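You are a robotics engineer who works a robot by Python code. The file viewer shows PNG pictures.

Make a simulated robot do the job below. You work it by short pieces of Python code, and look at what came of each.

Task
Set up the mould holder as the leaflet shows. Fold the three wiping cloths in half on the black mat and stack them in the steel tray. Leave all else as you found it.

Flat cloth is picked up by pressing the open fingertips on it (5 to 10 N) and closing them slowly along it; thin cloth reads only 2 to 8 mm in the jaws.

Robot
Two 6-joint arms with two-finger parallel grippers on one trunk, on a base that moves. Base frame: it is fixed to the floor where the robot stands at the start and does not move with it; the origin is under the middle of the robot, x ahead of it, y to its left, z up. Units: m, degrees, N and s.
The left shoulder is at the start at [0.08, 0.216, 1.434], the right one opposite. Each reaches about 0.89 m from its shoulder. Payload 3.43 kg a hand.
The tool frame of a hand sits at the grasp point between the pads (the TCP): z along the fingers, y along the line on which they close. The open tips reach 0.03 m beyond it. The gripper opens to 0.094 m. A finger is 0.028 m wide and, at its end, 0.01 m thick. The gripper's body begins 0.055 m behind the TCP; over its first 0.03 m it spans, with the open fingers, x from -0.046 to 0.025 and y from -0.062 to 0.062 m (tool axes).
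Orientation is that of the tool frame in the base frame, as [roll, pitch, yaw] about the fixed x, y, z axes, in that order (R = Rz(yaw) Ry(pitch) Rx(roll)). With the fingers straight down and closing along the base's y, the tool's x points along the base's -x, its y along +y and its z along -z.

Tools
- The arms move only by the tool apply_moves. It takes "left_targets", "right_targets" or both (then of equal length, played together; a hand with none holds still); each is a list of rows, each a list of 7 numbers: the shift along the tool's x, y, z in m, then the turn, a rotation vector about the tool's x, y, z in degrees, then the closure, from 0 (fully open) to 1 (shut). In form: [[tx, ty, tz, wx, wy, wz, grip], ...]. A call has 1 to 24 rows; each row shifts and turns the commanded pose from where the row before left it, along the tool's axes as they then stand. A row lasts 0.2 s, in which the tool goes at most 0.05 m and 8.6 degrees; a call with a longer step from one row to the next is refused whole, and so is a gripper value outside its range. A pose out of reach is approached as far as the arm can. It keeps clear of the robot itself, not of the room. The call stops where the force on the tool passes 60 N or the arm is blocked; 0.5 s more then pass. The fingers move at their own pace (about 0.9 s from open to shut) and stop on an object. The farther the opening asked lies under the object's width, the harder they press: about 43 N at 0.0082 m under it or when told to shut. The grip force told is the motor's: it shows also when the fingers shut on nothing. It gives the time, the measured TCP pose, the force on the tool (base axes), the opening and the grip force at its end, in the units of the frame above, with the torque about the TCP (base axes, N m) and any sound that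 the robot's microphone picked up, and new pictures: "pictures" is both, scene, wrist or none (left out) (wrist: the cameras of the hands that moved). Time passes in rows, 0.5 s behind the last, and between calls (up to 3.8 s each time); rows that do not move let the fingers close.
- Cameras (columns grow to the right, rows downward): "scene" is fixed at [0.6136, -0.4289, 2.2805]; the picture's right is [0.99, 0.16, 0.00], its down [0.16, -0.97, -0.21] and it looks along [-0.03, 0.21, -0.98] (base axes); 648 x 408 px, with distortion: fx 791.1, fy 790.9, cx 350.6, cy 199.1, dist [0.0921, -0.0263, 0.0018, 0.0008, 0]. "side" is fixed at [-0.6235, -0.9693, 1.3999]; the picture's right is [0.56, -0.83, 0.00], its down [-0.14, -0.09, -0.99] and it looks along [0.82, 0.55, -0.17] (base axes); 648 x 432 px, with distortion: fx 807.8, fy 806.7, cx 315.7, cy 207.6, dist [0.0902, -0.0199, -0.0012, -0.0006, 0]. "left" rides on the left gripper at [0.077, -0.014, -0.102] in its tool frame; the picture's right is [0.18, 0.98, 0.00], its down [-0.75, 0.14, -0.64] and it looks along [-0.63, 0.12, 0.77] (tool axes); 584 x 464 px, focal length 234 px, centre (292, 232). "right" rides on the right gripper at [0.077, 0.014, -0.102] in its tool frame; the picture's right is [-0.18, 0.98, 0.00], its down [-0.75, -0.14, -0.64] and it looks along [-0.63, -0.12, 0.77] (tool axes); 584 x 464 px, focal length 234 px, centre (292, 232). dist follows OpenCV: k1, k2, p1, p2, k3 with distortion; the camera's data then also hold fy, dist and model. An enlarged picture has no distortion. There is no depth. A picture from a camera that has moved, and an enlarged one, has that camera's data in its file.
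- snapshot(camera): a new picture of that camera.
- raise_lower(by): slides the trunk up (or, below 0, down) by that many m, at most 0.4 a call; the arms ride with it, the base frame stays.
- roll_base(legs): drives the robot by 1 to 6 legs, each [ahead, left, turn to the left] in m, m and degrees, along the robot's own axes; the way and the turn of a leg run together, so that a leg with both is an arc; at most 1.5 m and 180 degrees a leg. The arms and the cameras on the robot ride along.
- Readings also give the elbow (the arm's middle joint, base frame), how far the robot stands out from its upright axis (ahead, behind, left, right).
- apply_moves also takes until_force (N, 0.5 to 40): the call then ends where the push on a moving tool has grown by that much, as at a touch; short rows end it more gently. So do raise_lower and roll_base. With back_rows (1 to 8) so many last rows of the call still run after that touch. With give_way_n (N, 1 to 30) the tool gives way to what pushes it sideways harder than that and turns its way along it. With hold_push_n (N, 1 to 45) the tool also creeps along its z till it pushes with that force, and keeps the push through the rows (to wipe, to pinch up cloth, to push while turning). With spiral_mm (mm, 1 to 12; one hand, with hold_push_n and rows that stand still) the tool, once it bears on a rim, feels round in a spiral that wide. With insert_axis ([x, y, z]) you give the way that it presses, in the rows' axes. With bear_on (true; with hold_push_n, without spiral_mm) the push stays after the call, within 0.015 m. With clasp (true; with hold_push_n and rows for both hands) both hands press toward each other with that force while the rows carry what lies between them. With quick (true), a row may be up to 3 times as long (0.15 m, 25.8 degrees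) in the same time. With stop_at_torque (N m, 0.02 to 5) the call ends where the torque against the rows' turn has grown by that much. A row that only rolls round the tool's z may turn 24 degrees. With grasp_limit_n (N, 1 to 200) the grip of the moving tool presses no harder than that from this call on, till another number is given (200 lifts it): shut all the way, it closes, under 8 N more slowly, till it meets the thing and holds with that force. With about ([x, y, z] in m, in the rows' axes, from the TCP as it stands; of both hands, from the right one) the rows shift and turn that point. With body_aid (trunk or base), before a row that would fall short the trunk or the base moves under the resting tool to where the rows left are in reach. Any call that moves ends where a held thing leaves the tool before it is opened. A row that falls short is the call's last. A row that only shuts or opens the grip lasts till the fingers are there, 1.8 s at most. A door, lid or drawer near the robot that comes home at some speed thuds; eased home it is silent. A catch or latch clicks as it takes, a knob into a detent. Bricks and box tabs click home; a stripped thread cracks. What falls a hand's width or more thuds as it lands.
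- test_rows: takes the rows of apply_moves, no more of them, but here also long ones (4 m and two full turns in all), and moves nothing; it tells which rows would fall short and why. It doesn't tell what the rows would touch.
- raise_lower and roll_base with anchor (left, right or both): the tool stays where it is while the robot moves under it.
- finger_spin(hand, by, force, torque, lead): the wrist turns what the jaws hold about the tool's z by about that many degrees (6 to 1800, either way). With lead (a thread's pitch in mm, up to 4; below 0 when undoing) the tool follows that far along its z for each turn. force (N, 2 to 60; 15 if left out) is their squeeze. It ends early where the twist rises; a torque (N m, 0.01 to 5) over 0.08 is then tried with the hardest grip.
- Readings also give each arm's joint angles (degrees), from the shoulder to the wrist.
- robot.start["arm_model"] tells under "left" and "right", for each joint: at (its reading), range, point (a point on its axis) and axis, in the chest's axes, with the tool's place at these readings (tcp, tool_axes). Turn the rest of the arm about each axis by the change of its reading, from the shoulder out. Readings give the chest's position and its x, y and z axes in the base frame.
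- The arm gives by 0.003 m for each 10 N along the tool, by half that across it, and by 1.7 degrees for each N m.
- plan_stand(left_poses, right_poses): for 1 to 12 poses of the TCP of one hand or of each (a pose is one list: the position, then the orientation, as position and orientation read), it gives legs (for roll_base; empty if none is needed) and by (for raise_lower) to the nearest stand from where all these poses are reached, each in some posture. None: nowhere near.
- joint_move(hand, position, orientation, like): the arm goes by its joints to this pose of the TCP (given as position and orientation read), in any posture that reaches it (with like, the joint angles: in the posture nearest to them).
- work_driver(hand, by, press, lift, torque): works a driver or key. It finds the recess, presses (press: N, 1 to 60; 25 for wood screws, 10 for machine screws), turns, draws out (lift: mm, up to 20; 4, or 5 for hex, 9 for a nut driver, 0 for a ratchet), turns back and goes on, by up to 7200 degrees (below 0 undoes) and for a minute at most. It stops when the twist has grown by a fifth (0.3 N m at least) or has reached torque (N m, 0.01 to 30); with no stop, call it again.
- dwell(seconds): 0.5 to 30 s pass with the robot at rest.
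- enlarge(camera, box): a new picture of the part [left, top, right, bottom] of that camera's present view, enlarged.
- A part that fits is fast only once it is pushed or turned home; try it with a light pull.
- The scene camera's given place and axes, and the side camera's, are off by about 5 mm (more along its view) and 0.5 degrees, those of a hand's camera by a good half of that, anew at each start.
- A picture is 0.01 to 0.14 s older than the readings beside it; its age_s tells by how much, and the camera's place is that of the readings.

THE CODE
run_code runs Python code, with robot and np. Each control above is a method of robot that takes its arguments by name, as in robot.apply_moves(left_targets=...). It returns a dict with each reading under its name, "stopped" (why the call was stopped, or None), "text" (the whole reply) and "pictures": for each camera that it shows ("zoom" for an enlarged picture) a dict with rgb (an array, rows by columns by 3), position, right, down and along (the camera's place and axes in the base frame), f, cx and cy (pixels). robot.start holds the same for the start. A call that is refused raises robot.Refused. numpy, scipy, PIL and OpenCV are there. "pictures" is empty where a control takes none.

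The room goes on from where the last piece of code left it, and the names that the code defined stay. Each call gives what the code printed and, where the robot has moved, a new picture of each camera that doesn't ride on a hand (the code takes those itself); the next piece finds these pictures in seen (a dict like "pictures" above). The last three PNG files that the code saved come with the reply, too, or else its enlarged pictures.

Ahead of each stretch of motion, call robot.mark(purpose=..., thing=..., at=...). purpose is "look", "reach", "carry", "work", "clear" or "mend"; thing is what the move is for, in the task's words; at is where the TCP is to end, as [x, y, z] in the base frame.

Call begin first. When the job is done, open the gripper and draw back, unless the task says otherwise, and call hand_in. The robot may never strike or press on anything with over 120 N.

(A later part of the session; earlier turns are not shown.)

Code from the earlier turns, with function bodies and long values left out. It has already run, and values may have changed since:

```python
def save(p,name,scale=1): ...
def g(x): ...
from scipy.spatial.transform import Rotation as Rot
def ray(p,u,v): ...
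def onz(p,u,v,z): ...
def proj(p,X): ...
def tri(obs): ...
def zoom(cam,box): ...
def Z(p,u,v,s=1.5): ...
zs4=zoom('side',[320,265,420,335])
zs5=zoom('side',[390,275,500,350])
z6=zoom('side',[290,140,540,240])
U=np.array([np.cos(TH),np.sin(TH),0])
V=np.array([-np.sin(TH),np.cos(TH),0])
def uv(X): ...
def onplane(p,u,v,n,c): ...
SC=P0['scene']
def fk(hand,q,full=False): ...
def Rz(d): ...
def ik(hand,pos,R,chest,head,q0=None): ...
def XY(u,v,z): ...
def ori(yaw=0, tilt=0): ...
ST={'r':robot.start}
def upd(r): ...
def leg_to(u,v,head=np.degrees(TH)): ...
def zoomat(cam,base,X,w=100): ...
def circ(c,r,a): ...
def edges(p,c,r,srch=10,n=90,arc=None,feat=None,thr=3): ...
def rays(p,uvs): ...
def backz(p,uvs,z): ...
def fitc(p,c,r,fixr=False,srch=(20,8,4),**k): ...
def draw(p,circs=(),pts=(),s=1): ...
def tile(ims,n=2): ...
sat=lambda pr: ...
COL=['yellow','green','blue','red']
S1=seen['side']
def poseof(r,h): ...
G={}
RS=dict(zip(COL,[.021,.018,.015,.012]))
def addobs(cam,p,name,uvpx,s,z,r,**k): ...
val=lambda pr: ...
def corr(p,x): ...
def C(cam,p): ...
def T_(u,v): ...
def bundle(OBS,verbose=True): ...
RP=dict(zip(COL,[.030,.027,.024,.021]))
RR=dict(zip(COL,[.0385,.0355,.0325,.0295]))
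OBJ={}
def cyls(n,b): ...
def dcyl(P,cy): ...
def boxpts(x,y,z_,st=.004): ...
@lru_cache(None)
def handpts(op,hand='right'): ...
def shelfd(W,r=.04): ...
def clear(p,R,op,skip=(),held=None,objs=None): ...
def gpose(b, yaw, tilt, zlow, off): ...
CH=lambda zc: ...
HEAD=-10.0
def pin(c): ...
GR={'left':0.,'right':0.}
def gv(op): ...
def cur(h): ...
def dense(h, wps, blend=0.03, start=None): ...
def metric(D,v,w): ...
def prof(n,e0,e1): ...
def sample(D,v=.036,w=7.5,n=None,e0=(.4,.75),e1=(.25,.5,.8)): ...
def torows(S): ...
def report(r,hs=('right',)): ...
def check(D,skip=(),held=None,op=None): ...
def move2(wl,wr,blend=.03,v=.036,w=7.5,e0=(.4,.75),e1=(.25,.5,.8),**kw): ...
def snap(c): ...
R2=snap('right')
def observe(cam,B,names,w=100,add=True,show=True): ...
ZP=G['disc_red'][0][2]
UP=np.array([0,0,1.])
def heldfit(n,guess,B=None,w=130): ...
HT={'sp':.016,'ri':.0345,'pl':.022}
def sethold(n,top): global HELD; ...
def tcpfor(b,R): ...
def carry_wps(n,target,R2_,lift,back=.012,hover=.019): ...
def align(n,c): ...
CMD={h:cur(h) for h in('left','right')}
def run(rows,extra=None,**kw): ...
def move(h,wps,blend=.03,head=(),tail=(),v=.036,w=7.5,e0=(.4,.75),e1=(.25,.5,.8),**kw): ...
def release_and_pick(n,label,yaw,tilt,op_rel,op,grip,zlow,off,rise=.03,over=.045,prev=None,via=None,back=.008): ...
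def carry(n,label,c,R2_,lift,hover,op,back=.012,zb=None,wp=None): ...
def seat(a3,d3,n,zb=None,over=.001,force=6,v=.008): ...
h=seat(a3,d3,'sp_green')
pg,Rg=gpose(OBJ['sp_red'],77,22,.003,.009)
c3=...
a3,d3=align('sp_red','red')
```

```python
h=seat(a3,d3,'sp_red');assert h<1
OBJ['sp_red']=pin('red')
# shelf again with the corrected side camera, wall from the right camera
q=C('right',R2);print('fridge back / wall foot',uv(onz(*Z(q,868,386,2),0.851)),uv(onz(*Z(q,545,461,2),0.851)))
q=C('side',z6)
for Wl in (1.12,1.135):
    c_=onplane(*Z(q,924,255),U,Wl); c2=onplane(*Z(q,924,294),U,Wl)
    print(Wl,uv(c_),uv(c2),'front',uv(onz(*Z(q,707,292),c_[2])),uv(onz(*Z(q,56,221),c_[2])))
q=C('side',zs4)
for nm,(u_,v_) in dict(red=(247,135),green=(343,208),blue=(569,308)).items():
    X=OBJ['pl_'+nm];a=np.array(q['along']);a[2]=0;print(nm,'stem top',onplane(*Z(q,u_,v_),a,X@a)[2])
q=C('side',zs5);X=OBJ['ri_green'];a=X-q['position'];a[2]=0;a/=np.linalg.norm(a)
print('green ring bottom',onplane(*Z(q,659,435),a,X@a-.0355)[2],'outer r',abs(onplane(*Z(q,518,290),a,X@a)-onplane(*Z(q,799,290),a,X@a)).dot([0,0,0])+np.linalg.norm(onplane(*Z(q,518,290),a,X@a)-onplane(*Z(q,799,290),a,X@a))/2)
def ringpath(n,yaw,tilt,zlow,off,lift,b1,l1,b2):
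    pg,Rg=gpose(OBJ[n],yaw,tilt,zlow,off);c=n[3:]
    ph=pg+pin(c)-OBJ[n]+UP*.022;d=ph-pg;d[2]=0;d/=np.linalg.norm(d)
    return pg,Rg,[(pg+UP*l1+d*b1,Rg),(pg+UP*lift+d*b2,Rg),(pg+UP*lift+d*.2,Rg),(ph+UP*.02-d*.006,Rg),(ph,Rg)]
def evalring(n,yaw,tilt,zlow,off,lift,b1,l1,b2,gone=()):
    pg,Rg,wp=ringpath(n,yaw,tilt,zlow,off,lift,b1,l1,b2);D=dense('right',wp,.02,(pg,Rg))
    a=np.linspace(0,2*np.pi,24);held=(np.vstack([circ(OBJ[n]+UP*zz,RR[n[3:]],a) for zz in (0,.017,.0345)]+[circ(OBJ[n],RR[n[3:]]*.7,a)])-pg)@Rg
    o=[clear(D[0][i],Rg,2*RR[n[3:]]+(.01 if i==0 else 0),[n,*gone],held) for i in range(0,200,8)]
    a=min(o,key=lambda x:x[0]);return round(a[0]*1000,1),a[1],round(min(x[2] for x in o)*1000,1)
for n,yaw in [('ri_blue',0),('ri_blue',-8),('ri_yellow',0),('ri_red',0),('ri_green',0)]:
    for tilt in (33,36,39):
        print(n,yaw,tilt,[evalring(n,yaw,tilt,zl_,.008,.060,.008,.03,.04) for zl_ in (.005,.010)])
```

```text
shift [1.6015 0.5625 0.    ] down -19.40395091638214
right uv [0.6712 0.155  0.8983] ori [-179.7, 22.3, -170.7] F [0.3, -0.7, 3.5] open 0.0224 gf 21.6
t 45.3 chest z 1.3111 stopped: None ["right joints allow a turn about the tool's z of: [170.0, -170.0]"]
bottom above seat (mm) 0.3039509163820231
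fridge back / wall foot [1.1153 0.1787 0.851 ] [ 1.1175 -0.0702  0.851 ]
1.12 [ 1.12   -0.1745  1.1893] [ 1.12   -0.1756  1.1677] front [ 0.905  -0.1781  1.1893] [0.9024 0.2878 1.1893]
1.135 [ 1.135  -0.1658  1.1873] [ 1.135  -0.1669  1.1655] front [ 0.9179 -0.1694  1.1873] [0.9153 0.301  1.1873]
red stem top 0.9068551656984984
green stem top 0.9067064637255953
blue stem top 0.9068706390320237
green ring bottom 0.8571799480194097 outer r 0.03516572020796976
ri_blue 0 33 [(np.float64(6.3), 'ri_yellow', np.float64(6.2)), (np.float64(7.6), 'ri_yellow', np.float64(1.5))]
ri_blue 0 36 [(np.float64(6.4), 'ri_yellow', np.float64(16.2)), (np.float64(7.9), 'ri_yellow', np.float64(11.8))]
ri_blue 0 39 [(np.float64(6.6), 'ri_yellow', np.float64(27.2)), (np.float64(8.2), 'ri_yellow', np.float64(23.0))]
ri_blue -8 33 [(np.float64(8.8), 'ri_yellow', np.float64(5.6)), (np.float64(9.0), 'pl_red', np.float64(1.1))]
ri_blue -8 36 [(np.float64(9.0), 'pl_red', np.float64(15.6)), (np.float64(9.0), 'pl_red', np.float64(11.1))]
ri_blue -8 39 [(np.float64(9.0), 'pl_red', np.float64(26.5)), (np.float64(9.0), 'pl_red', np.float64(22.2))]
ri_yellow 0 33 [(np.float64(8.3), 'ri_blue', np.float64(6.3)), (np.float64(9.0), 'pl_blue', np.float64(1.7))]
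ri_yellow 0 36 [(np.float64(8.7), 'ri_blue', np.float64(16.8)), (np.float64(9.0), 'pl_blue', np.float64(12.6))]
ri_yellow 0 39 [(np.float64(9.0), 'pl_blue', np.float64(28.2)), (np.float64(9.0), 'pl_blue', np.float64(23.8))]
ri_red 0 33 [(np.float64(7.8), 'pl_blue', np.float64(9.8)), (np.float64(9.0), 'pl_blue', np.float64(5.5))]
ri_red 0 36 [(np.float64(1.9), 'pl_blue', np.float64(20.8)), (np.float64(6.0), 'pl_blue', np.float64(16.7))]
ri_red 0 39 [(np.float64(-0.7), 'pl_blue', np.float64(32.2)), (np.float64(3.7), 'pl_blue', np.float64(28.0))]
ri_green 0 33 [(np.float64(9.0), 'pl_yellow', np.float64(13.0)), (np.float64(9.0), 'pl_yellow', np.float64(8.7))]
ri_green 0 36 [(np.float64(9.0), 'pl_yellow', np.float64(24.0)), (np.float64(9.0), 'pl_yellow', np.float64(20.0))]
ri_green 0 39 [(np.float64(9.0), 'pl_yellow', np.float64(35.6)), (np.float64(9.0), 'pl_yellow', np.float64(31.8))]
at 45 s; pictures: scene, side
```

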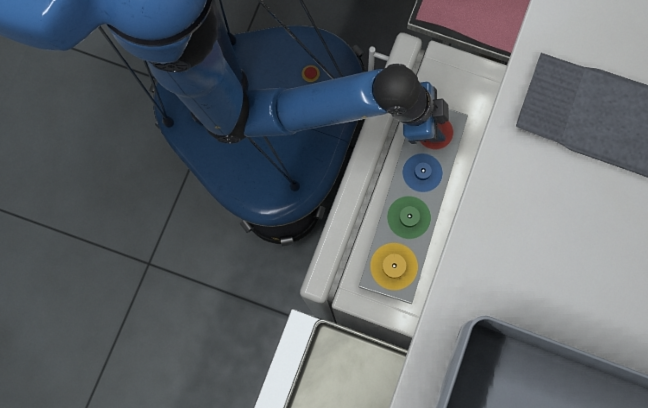

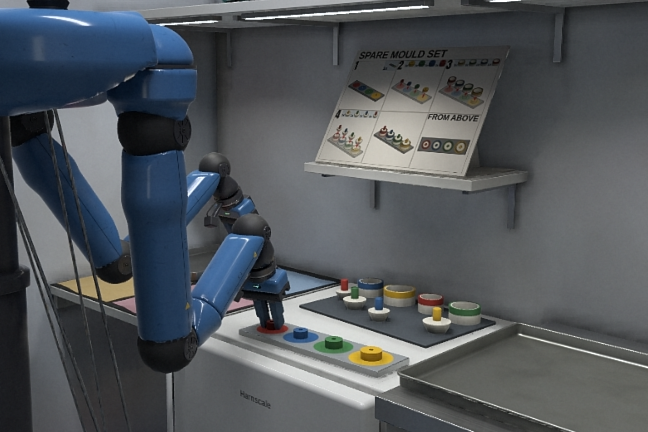

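```python
RR=dict(zip(COL,[.0382,.0352,.0322,.0292]))
def cyls(n,b):
    k,c=n.split('_')
    if k=='sp': return [(b,RS[c],0,.016)]
    if k=='ri': return [(b,RR[c],0,.034)]
    return [(b,RP[c],.015,.022),(b,RP[c]-.003,.008,.015),(b,RP[c]-.007,0,.008),(b,.008,.022,.050)]
HT['ri']=.034
def pick_ring(c,yaw,tilt,op_rel,prev,rise=.03,dry=False,zlow=.009):
    n='ri_'+c;p,R=cur('right');pg,Rg=gpose(OBJ[n],yaw,tilt,zlow,.009);d=pg-p;d[2]=0;d/=np.linalg.norm(d);op=2*RR[c]+.011
    wp=[(p+UP*rise,R,gv(op_rel)),(pg+UP*.055-d*.2,Rg,gv(op)),(pg+UP*.055-d*.05,Rg,gv(op)),(pg+UP*.026-d*.012,Rg,gv(op)),(pg,Rg,gv(op))]
    g0=GR['right'];GR['right']=gv(op_rel);D=dense('right',wp,.02);GR['right']=g0
    a,s=check(D,[n]);check(D)
    if dry: return
    assert a>.003 and s>.015
    robot.mark(purpose='clear',thing=prev,at=(p+UP*rise).tolist())
    r=run({'right':[[0,0,0,0,0,0,gv(op_rel)]]})
    robot.mark(purpose='reach',thing=c+' ring',at=pg.tolist())
    r=move('right',wp,blend=.02,tail=[gv(2*RR[c]-.008)],e1=(.2,.35,.5,.65,.8));assert not r['stopped']
    c_,c3,im=heldfit(n,G[n][0],w=200);save(im,'b.png',1.3);print('model',uv(G[n][0]));return c_,c3
for yw in (-10,-5,0): pick_ring('blue',yw,38,.036,'red spacer',dry=True)
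print(ik('right',*gpose(OBJ['ri_blue'],-6,38,.009,.009),CH(1.311),HEAD)[:2])
c,c3=pick_ring('blue',-6,38,.036,'red spacer')
save(zoom('side',[300,150,480,330]),'a.png',1.5)
```

```text
clearance 5.1 mm to sp_red at 0; shelf 28.5 mm at 340
clearance 3.5 mm to ri_blue at 380; shelf 28.5 mm at 340
clearance 5.1 mm to sp_red at 0; shelf 29.3 mm at 340
clearance 4.3 mm to ri_blue at 380; shelf 29.3 mm at 340
clearance 5.1 mm to sp_red at 0; shelf 29.6 mm at 340
clearance 4.8 mm to ri_blue at 390; shelf 29.6 mm at 340
(array([-16.7799,  52.5983,   0.    ,  33.0788, -18.4625, -51.6099,  30.8707]), np.float64(1.0551191394246935e-12))
clearance 5.1 mm to sp_red at 0; shelf 29.2 mm at 340
clearance 4.2 mm to ri_blue at 380; shelf 29.2 mm at 340
right uv [0.6707 0.1543 0.897 ] ori [-179.8, 21.8, -170.8] F [-0.7, -0.7, 1.8] open 0.0357 gf 0.7
t 46.0 chest z 1.3109 stopped: None ["right joints allow a turn about the tool's z of: [170.0, -170.0]"]
right uv [1.0298 0.2034 0.8974] ori [-180.0, 38.0, 162.9] F [0.6, -0.2, 1.6] open 0.0629 gf 33.7
t 50.4 chest z 1.311 stopped: None ["right joints allow a turn about the tool's z of: [140.0, -200.0]"]
ri_blue seen [1.0491 0.201  0.8911] r 0.02857 scaled [1.0464 0.2015 0.8918] 51 0.01
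model [1.0465 0.2019 0.8911]
at 50 s; pictures: scene, side, b.png, a.png
```

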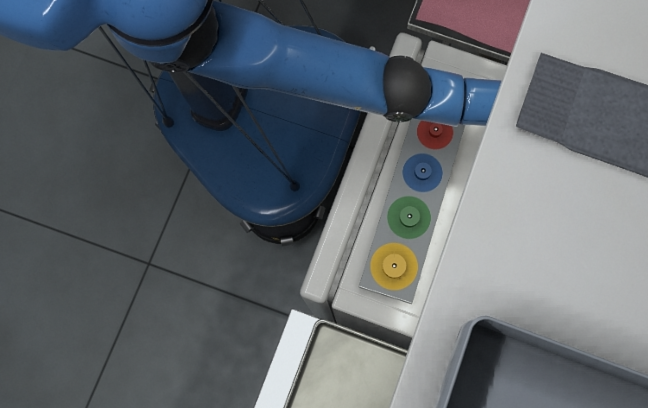

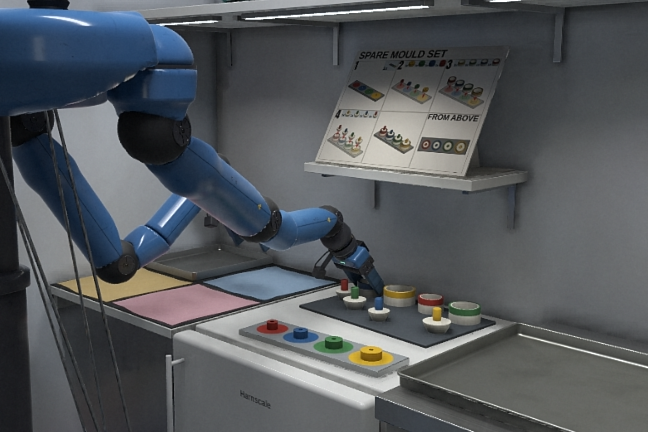

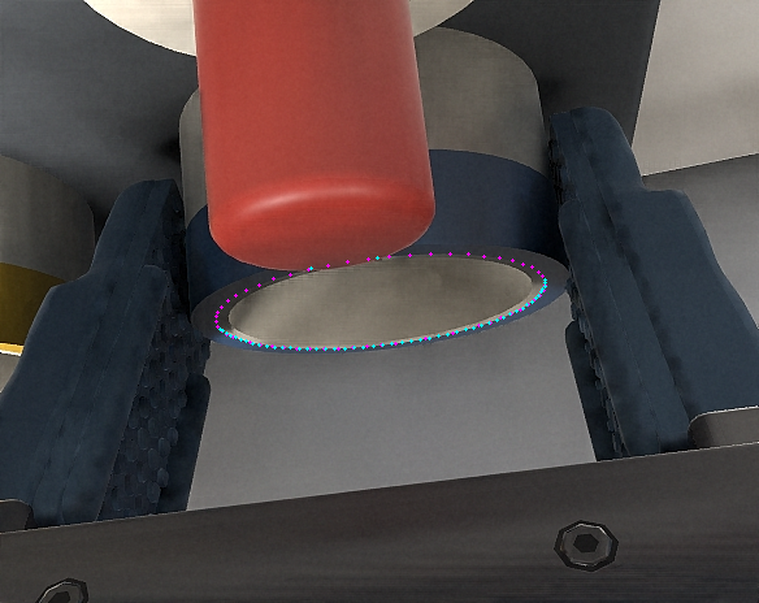

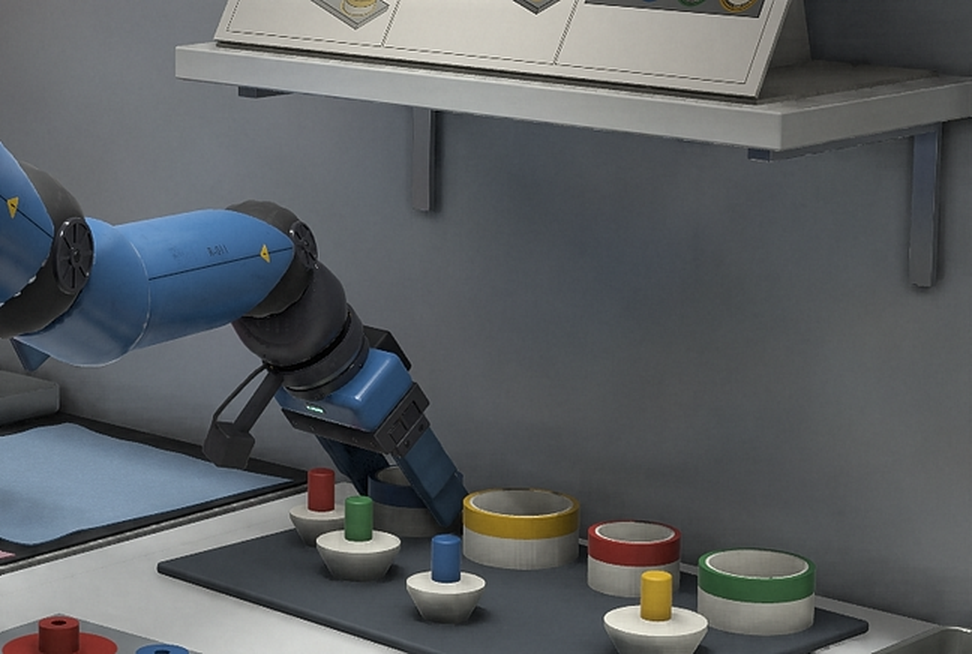

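```python
def carry_ring(c,R2_):
    n='ri_'+c;p,R=cur('right');R=CMD['right'][1];ph=tcpfor(pin(c)+UP*.022,R2_);d=ph-p;d[2]=0;d/=np.linalg.norm(d)
    wp=[(p+UP*.032+d*.006,R),(p+UP*.062+d*.036,R),(p+UP*.062+d*.19,None),(ph+UP*.024-d*.012,R2_),(ph,R2_)]
    carry(n,c+' ring',c,R2_,0,0,2*RR[c],wp=wp)
top=c3.copy();top[2]=G['ri_blue'][0][2];sethold('ri_blue',top)
carry_ring('blue',ori(0,38))
a3,d3=align('ri_blue','blue')
zz=zoomat('scene',SC,pin('blue')+UP*.04,108);save(zz,'b.png',1.3)
```

```text
clearance 14.4 mm to ri_yellow at 10; shelf 17.9 mm at 60
held clearance (np.float64(0.012169021435597657), 'pl_green', 120)
right uv [0.6657 0.0741 0.9247] ori [-180.0, 37.8, 168.9] F [0.6, 1.1, 0.6] open 0.0629 gf 33.8
t 53.7 chest z 1.311 stopped: None ["right joints allow a turn about the tool's z of: [160.0, -180.0]"]
ri_blue seen [0.6845 0.0739 0.9183] r 0.02839 scaled [0.6828 0.074  0.9188] 90 0.01
expected top [0.6824 0.0739 0.9183]
disc seen [0.6837 0.0744 0.863 ] 0.03695 scaled [0.6825 0.0745 0.8637] 58 0.01 model [0.6824 0.0745 0.863 ]
at 54 s; pictures: scene, side, a.png, b.png
```

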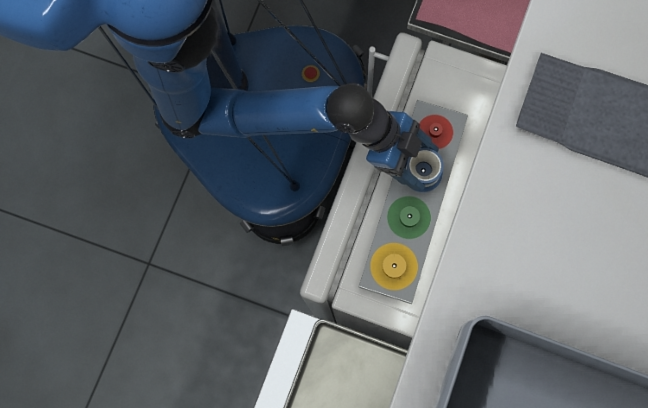

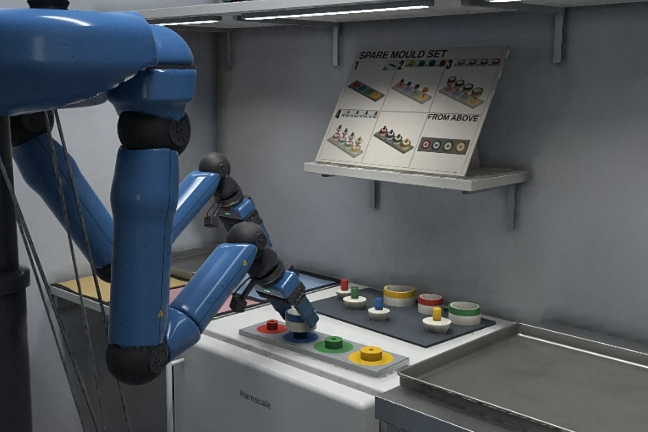

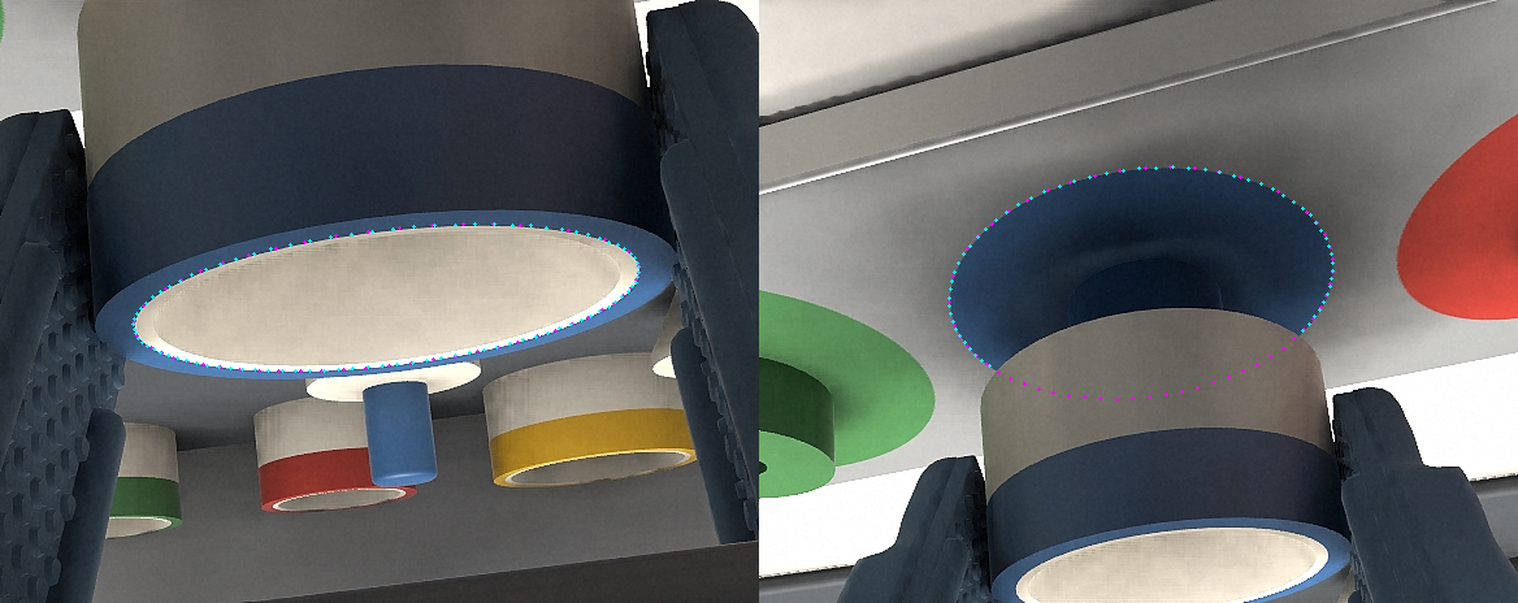

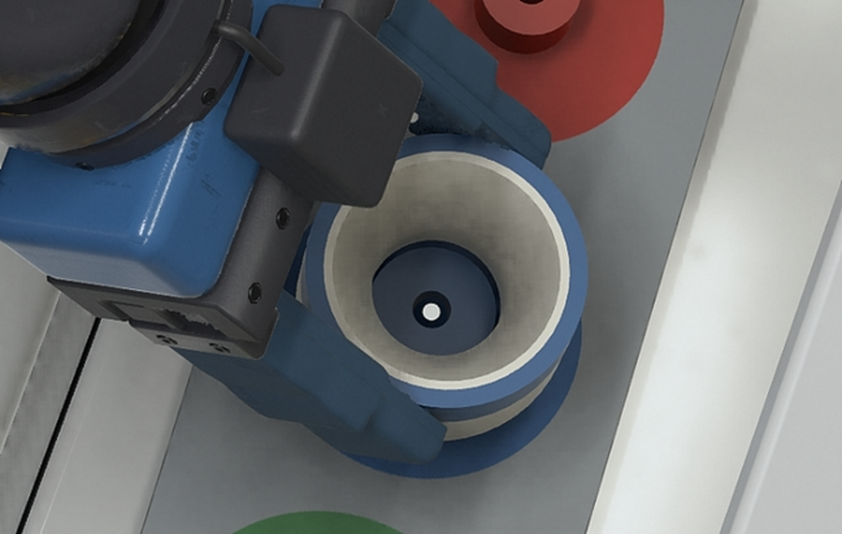

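```python
def scene_align(c,ztop):
    zz=zoomat('scene',SC,pin(c)+UP*.04,108);q=C('scene',zz);p,R=cur('right');t=p+R@HELD['top'];t[2]=ztop
    a,ra,E,res=fitc(q,t,G['ri_'+c][1],feat=lambda pr:-(sat(pr)/(val(pr)+10)*200),srch=(8,4,3),thr=2)
    b,rb,E2,res2=fitc(q,pin(c)+UP*.013,.002,feat=lambda pr:pr.min(1),srch=(6,3,3),thr=2,n=30)
    d,rd,E3,res3=fitc(q,G['disc_'+c][0],G['disc_'+c][1],feat=sat,srch=(5,3,3),fixr=True)
    print('scene: ring',uv(a),round(ra,4),round(res,2),'pin',uv(b),round(rb,4),round(res2,2),'disc',uv(d),len(E3),round(res3,2))
    save(draw(q,[(a,ra),(b,rb),(d,rd)],[],1.4),'b.png');return a,b
sa,sb=scene_align('blue',.9183+.0003)
print('hand',uv(d3-a3)[:2]*1000,'scene',uv(sb-sa)[:2]*1000)
```

```text
scene: ring [0.6826 0.0738 0.9186] 0.0281 0.01 pin [0.6826 0.0748 0.876 ] 0.002 0.0 disc [0.6827 0.0744 0.863 ] 39 0.0
hand [-0.2972  0.4662] scene [0.0103 1.0086]
at 54 s; pictures: b.png
```

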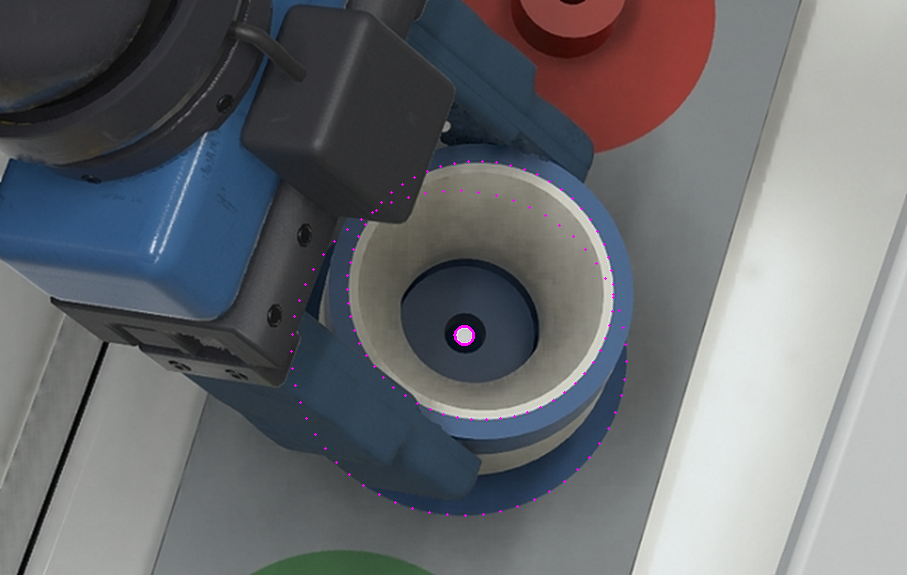

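```python
p,R=cur('right');a3=p+R@HELD['top'];d3=a3+XY(-.0001,.0006,0)
h=seat(a3,d3,'ri_blue',over=.0012)
save(zoomat('scene',SC,pin('blue')+UP*.02,108),'a.png',1.2)
save(zoomat('side',S1,pin('blue')+UP*.02,108),'b.png',1.2)
```

```text
shift [-0.1  0.6  0. ] down -22.524625968619613
right uv [0.6659 0.0747 0.9036] ori [180.0, 38.0, 168.9] F [1.6, 0.5, 4.2] open 0.0629 gf 34.0
t 55.1 chest z 1.3111 stopped: None ["right joints allow a turn about the tool's z of: [160.0, -180.0]"]
bottom above seat (mm) 0.22462596861960726
at 55 s; pictures: scene, side, a.png, b.png
```

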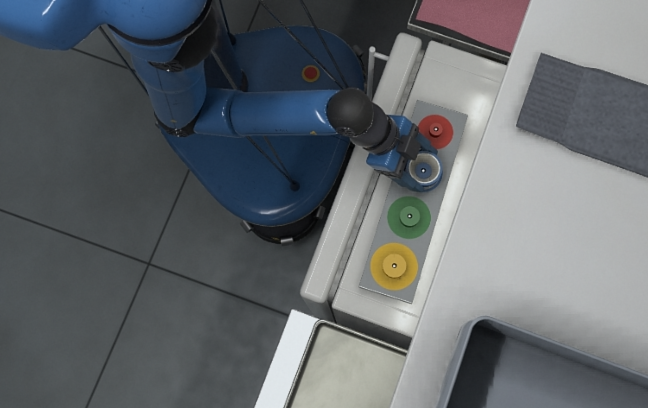

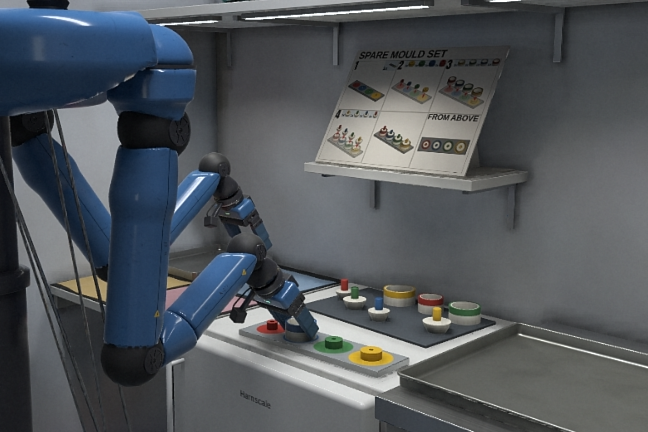

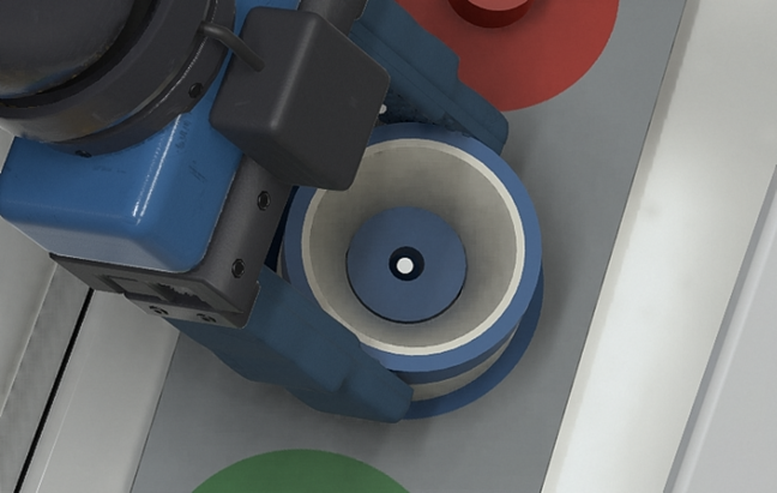

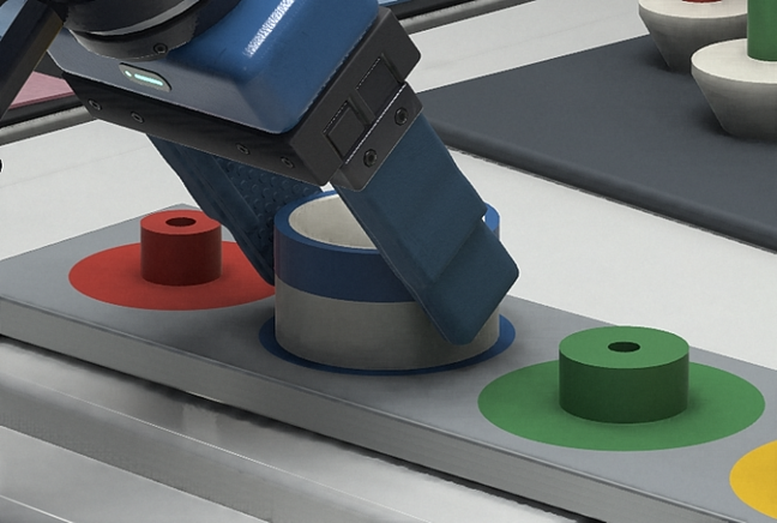

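```python
OBJ['ri_blue']=pin('blue')
for yw in (-6,-2,3): pick_ring('yellow',yw,38,.076,'blue ring',dry=True,rise=.04)
c,c3=pick_ring('yellow',-2,38,.076,'blue ring',rise=.04)
def topguess(n,c3):
    # along the fingers' closing line from the picture, across it from the model
    p,R=cur('right');m=G[n][0];y=R[:,1];t=m+y*((c3-m)@y);t[2]=m[2];return t
assert .072<ST['r']['right_opening']<.078
sethold('ri_yellow',topguess('ri_yellow',c3))
carry_ring('yellow',ori(-6,38))
a3,d3=align('ri_yellow','yellow')
p,R=cur('right');sa,sb=scene_align('yellow',(p+R@HELD['top'])[2])
print('hand',uv(d3-a3)[:2]*1000,'scene',uv(sb-sa)[:2]*1000)
```

```text
clearance 5.6 mm to ri_blue at 0; shelf 31.9 mm at 340
clearance 4.4 mm to ri_yellow at 380; shelf 31.9 mm at 340
clearance 5.6 mm to ri_blue at 0; shelf 32.3 mm at 340
clearance 4.8 mm to ri_yellow at 390; shelf 32.3 mm at 340
clearance 5.6 mm to ri_blue at 0; shelf 32.2 mm at 340
clearance 5.2 mm to ri_yellow at 390; shelf 32.2 mm at 340
clearance 5.6 mm to ri_blue at 0; shelf 32.3 mm at 340
clearance 4.8 mm to ri_yellow at 390; shelf 32.3 mm at 340
right uv [0.666  0.0746 0.9017] ori [-180.0, 37.9, 168.9] F [0.1, 1.0, 1.0] open 0.0762 gf 0.0
t 55.8 chest z 1.3109 stopped: None ["right joints allow a turn about the tool's z of: [160.0, -180.0]"]
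right uv [1.0256 0.1071 0.8977] ori [179.9, 38.1, 166.8] F [-1.5, 0.5, 1.3] open 0.0751 gf 34.4
t 60.2 chest z 1.311 stopped: None ["right joints allow a turn about the tool's z of: [160.0, -180.0]"]
ri_yellow seen [1.0437 0.1063 0.8911] r 0.03425 scaled [1.0427 0.1064 0.8913] 79 0.13
model [1.0418 0.1061 0.8911]
clearance 16.6 mm to pl_green at 0; shelf 18.5 mm at 60
held clearance (np.float64(0.011903195790064644), 'pl_blue', 190)
right uv [ 0.6769 -0.1053  0.9251] ori [-179.8, 37.9, 163.1] F [-0.2, 0.4, 0.9] open 0.0751 gf 33.6
t 63.6 chest z 1.311 stopped: None ["right joints allow a turn about the tool's z of: [190.0, -150.0]"]
ri_yellow seen [ 0.6954 -0.1075  0.9184] r 0.03418 scaled [ 0.6947 -0.1074  0.9186] 88 0.25
expected top [ 0.693  -0.107   0.9184]
disc seen [ 0.6935 -0.1074  0.863 ] 0.04291 scaled [ 0.6924 -0.1072  0.8637] 56 0.0 model [ 0.6922 -0.1071  0.863 ]
scene: ring [ 0.6933 -0.1069  0.9184] 0.034 0.0 pin [ 0.6924 -0.1085  0.876 ] 0.002 0.01 disc [ 0.6924 -0.1071  0.863 ] 24 0.01
hand [-2.3267  0.2192] scene [-0.887  -1.6704]
at 64 s; pictures: scene, side, a.png, b.png
```

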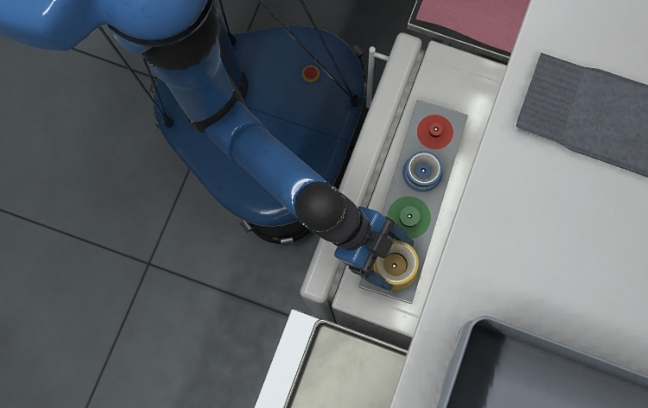

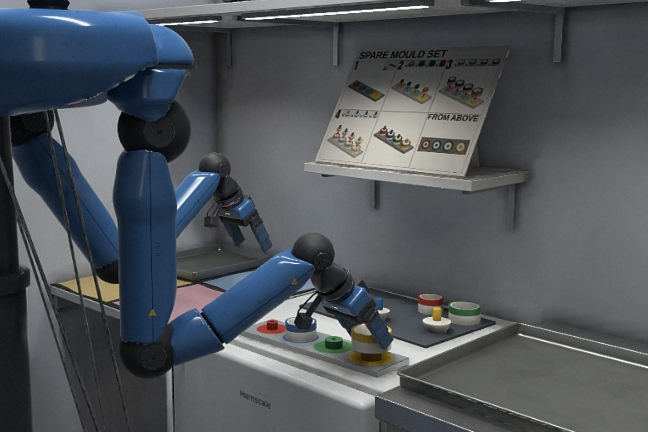

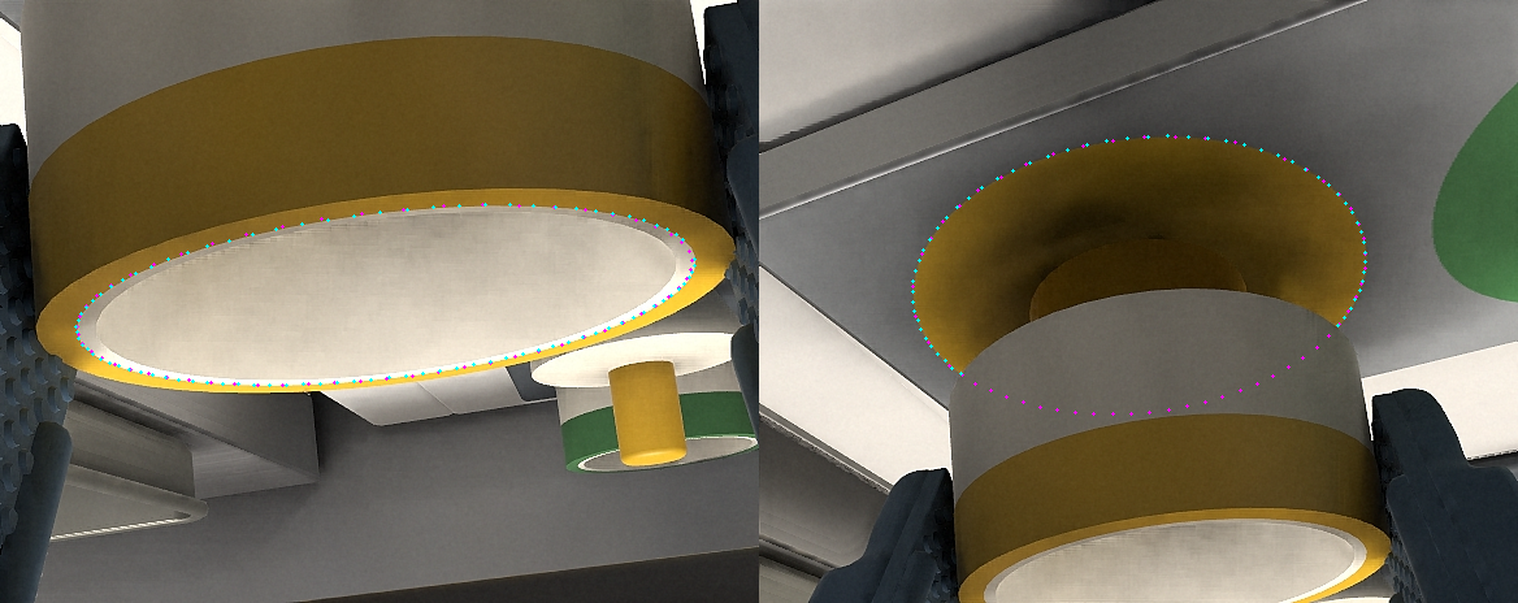

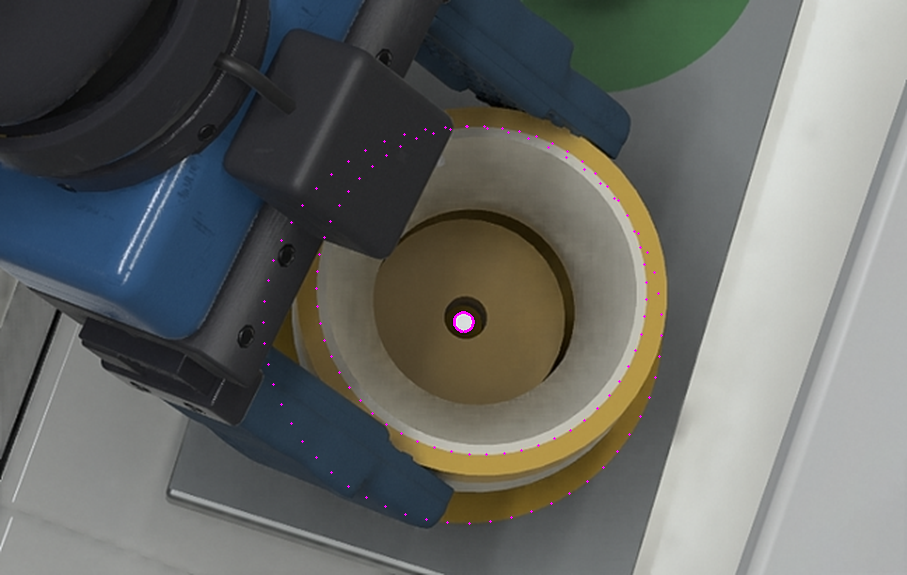

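```python
def scene_align(c):
    zz=zoomat('scene',SC,pin(c)+UP*.04,108);q=C('scene',zz);p,R=cur('right');t=p+R@HELD['top']
    a,ra,E,res=fitc(q,t,G['ri_'+c][1],feat=lambda pr:-(sat(pr)/(val(pr)+10)*200),srch=(8,4,3),thr=2)
    b,rb,E2,res2=fitc(q,pin(c)+UP*.013,.002,feat=lambda pr:pr.min(1),srch=(6,3,3),thr=2,n=30)
    s,rs,E3,res3=fitc(q,np.r_[b[:2],ZP+.016],.0045,feat=lambda pr:-val(pr),srch=(3,3,3),thr=.7,n=40,fixr=True)
    o,ro,E4,res4=fitc(q,np.r_[b[:2],ZP+.016],RS[c],feat=val,srch=(3,3,3),thr=1.5,arc=(.2,2.6),n=40,fixr=True)
    print('scene: ring',uv(a),round(ra,4),round(res,2),'pin',uv(b),'hole',uv(s),len(E3),round(res3,2),'outer',uv(o),len(E4),round(res4,2))
    save(draw(q,[(a,ra),(s,rs),(o,ro)],[],1.4),'b.png');return a,s
sa,sb=scene_align('yellow');print(uv(sb-sa)[:2]*1000)
```

```text
scene: ring [ 0.6933 -0.1069  0.9184] 0.034 0.0 pin [ 0.6924 -0.1085  0.876 ] hole [ 0.6924 -0.1079  0.879 ] 40 0.0 outer [ 0.6924 -0.1079  0.879 ] 40 0.01
[-0.926  -1.0082]
at 64 s; pictures: b.png
```

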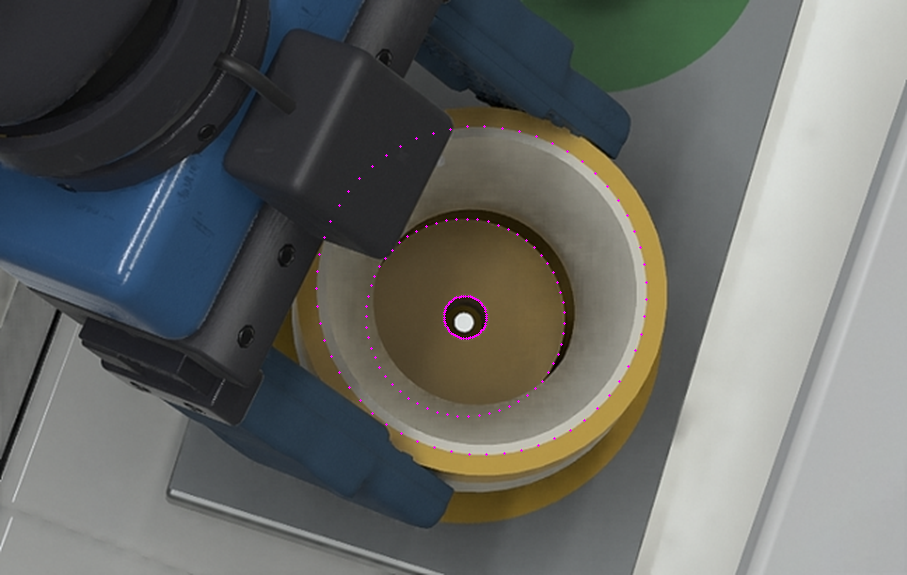

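```python
p,R=cur('right');a3=p+R@HELD['top'];d3=a3+XY(-.0011,-.0011,0)
h=seat(a3,d3,'ri_yellow',over=.001)
save(zoomat('scene',SC,pin('yellow')+UP*.02,108),'a.png',1.2)
```

```text
shift [-1.1 -1.1  0. ] down -22.42630712781446
right uv [ 0.6763 -0.1065  0.9038] ori [180.0, 38.2, 163.0] F [0.2, 0.0, 4.7] open 0.0751 gf 34.4
t 65.0 chest z 1.3111 stopped: None ["right joints allow a turn about the tool's z of: [190.0, -150.0]"]
bottom above seat (mm) 0.1263071278144734
at 65 s; pictures: scene, side, a.png
```

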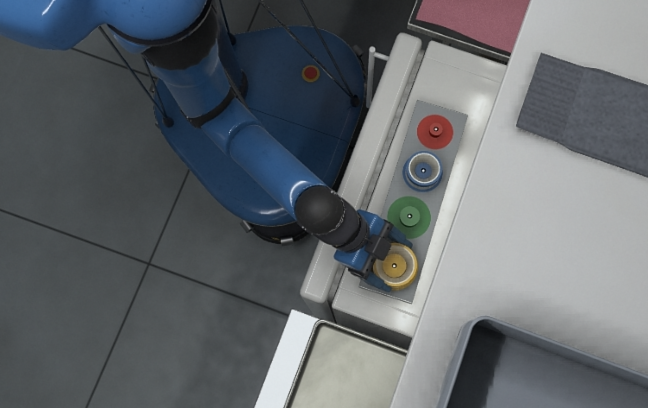

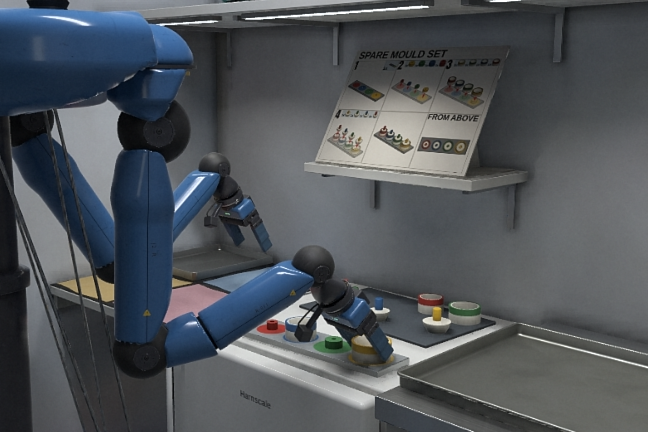

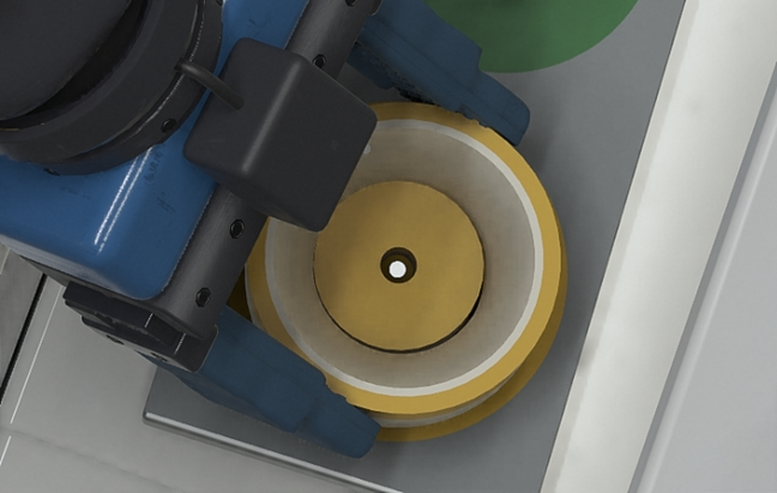

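```python
OBJ['ri_yellow']=pin('yellow')
SPC={'yellow':XY(.6924,-.1079,ZP)}
for c in ('green','red','blue'):
    zz=zoomat('scene',SC,pin(c),108);q=C('scene',zz)
    b,rb,E2,res2=fitc(q,pin(c)+UP*.013,.002,feat=lambda pr:pr.min(1),srch=(6,3,3),thr=2,n=30)
    s,rs,E3,res3=fitc(q,np.r_[b[:2],ZP+.016],.0045,feat=lambda pr:-val(pr),srch=(3,3,3),thr=.7,n=40,fixr=True)
    SPC[c]=np.r_[s[:2],ZP];print(c,uv(b),uv(s),uv(pin(c)),res3)
def pin(c): return SPC[c].copy()
for yw in (-6,0,6): pick_ring('green',yw,38,.088,'yellow ring',dry=True,rise=.04)
for yw in (-4,0,3,6,10):
    p_,R_=gpose(pin('green'),yw,38,.009,.009);print(yw,clear(p_,R_,.079,['ri_green']))
```

```text
green [ 0.6873 -0.0138  0.876 ] [ 0.6879 -0.0137  0.879 ] [ 0.6871 -0.0135  0.863 ] 0.0016073378571001933
red [0.6782 0.1576 0.876 ] [0.6784 0.157  0.879 ] [0.678  0.1564 0.863 ] 0.011845829285256262
blue [0.6826 0.0749 0.876 ] [0.6828 0.0747 0.879 ] [0.6824 0.0745 0.863 ] 0.0022108624771807056
clearance 4.8 mm to ri_yellow at 0; shelf 37.3 mm at 340
clearance 4.6 mm to ri_green at 380; shelf 37.3 mm at 340
clearance 4.8 mm to ri_yellow at 0; shelf 37.8 mm at 340
clearance 4.8 mm to ri_yellow at 0; shelf 37.8 mm at 340
clearance 4.8 mm to ri_yellow at 0; shelf 37.3 mm at 340
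clearance 4.8 mm to ri_yellow at 0; shelf 37.3 mm at 340
-4 (np.float64(0.0029436193964173787), 'ri_blue', np.float64(0.3299101876027451))
0 (np.float64(0.005315348649269188), 'ri_blue', np.float64(0.33024494833631424))
3 (np.float64(0.005807428529398709), 'ri_yellow', np.float64(0.3300566090722117))
6 (np.float64(0.004161449844699381), 'ri_yellow', np.float64(0.32949215203143606))
10 (np.float64(0.0019839807531206364), 'ri_yellow', np.float64(0.32815753669455444))
at 65 s; pictures: 134_zoom.png, 135_zoom.png, 136_zoom.png
```

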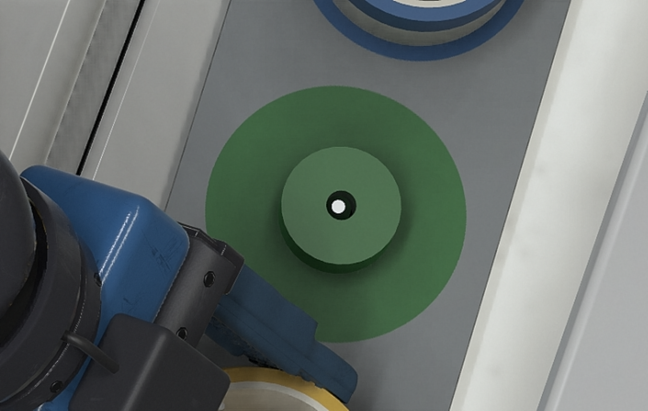

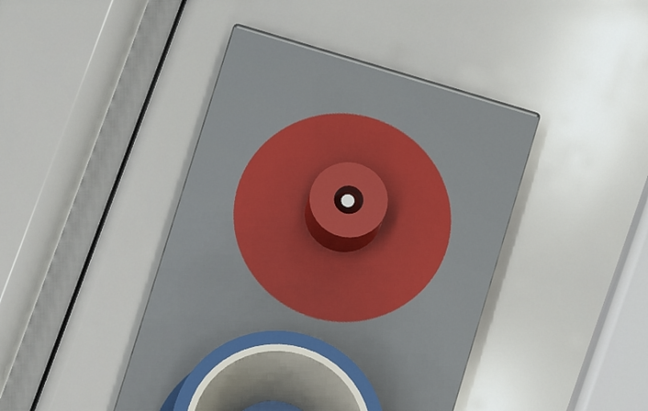

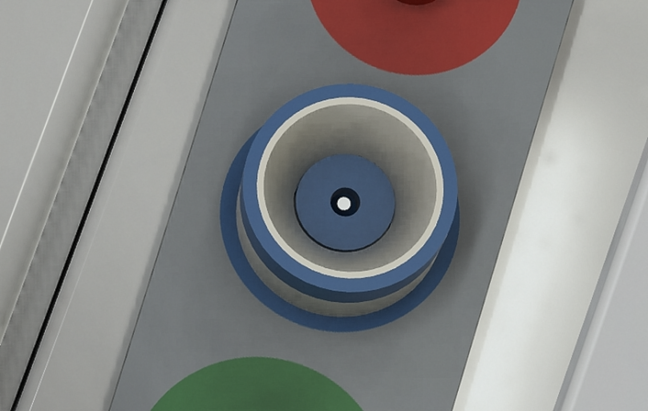

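```python
c,c3=pick_ring('green',0,38,.088,'yellow ring',rise=.04)
assert .066<ST['r']['right_opening']<.072
sethold('ri_green',topguess('ri_green',c3))
carry_ring('green',ori(2,38))
a3,d3=align('ri_green','green')
sa,sb=scene_align('green')
print('hand',uv(d3-a3)[:2]*1000,'scene',uv(sb-sa)[:2]*1000)
```

```text
clearance 4.8 mm to ri_yellow at 0; shelf 37.8 mm at 340
clearance 4.8 mm to ri_yellow at 0; shelf 37.8 mm at 340
right uv [ 0.6755 -0.107   0.9024] ori [180.0, 38.2, 163.0] F [-0.9, 0.6, 2.1] open 0.0881 gf 0.0
t 65.7 chest z 1.3109 stopped: None ["right joints allow a turn about the tool's z of: [190.0, -150.0]"]
right uv [ 1.0163 -0.085   0.8969] ori [-179.9, 37.8, 169.2] F [-0.7, 0.6, 0.9] open 0.0694 gf 29.9
t 69.8 chest z 1.311 stopped: None ["right joints allow a turn about the tool's z of: [180.0, -160.0]"]
ri_green seen [ 1.0319 -0.085   0.8911] r 0.03311 scaled [ 1.0239 -0.0842  0.8933] 38 0.23
model [ 1.0325 -0.0857  0.8911]
clearance 9.5 mm to ri_yellow at 399; shelf 26.4 mm at 60
held clearance (np.float64(0.012114499756125371), 'pl_yellow', 110)
right uv [ 0.6717 -0.0147  0.9244] ori [179.9, 38.1, 170.9] F [-0.8, 0.2, 0.0] open 0.069 gf 33.8
t 72.9 chest z 1.311 stopped: None ["right joints allow a turn about the tool's z of: [180.0, -160.0]"]
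ri_green seen [ 0.6909 -0.0138  0.9186] r 0.03211 scaled [ 0.687  -0.0135  0.9197] 70 0.2
expected top [ 0.6879 -0.0133  0.9186]
disc seen [ 0.6888 -0.0134  0.863 ] 0.04002 scaled [ 0.6873 -0.0133  0.8639] 57 0.0 model [ 0.6871 -0.0135  0.863 ]
scene: ring [ 0.688  -0.0142  0.9186] 0.0311 0.0 pin [ 0.6873 -0.0138  0.876 ] hole [ 0.688  -0.0138  0.879 ] 40 0.0 outer [ 0.688  -0.0138  0.879 ] 40 0.0
hand [0.271  0.2028] scene [-0.0585  0.4275]
at 73 s; pictures: scene, side, a.png, b.png
```

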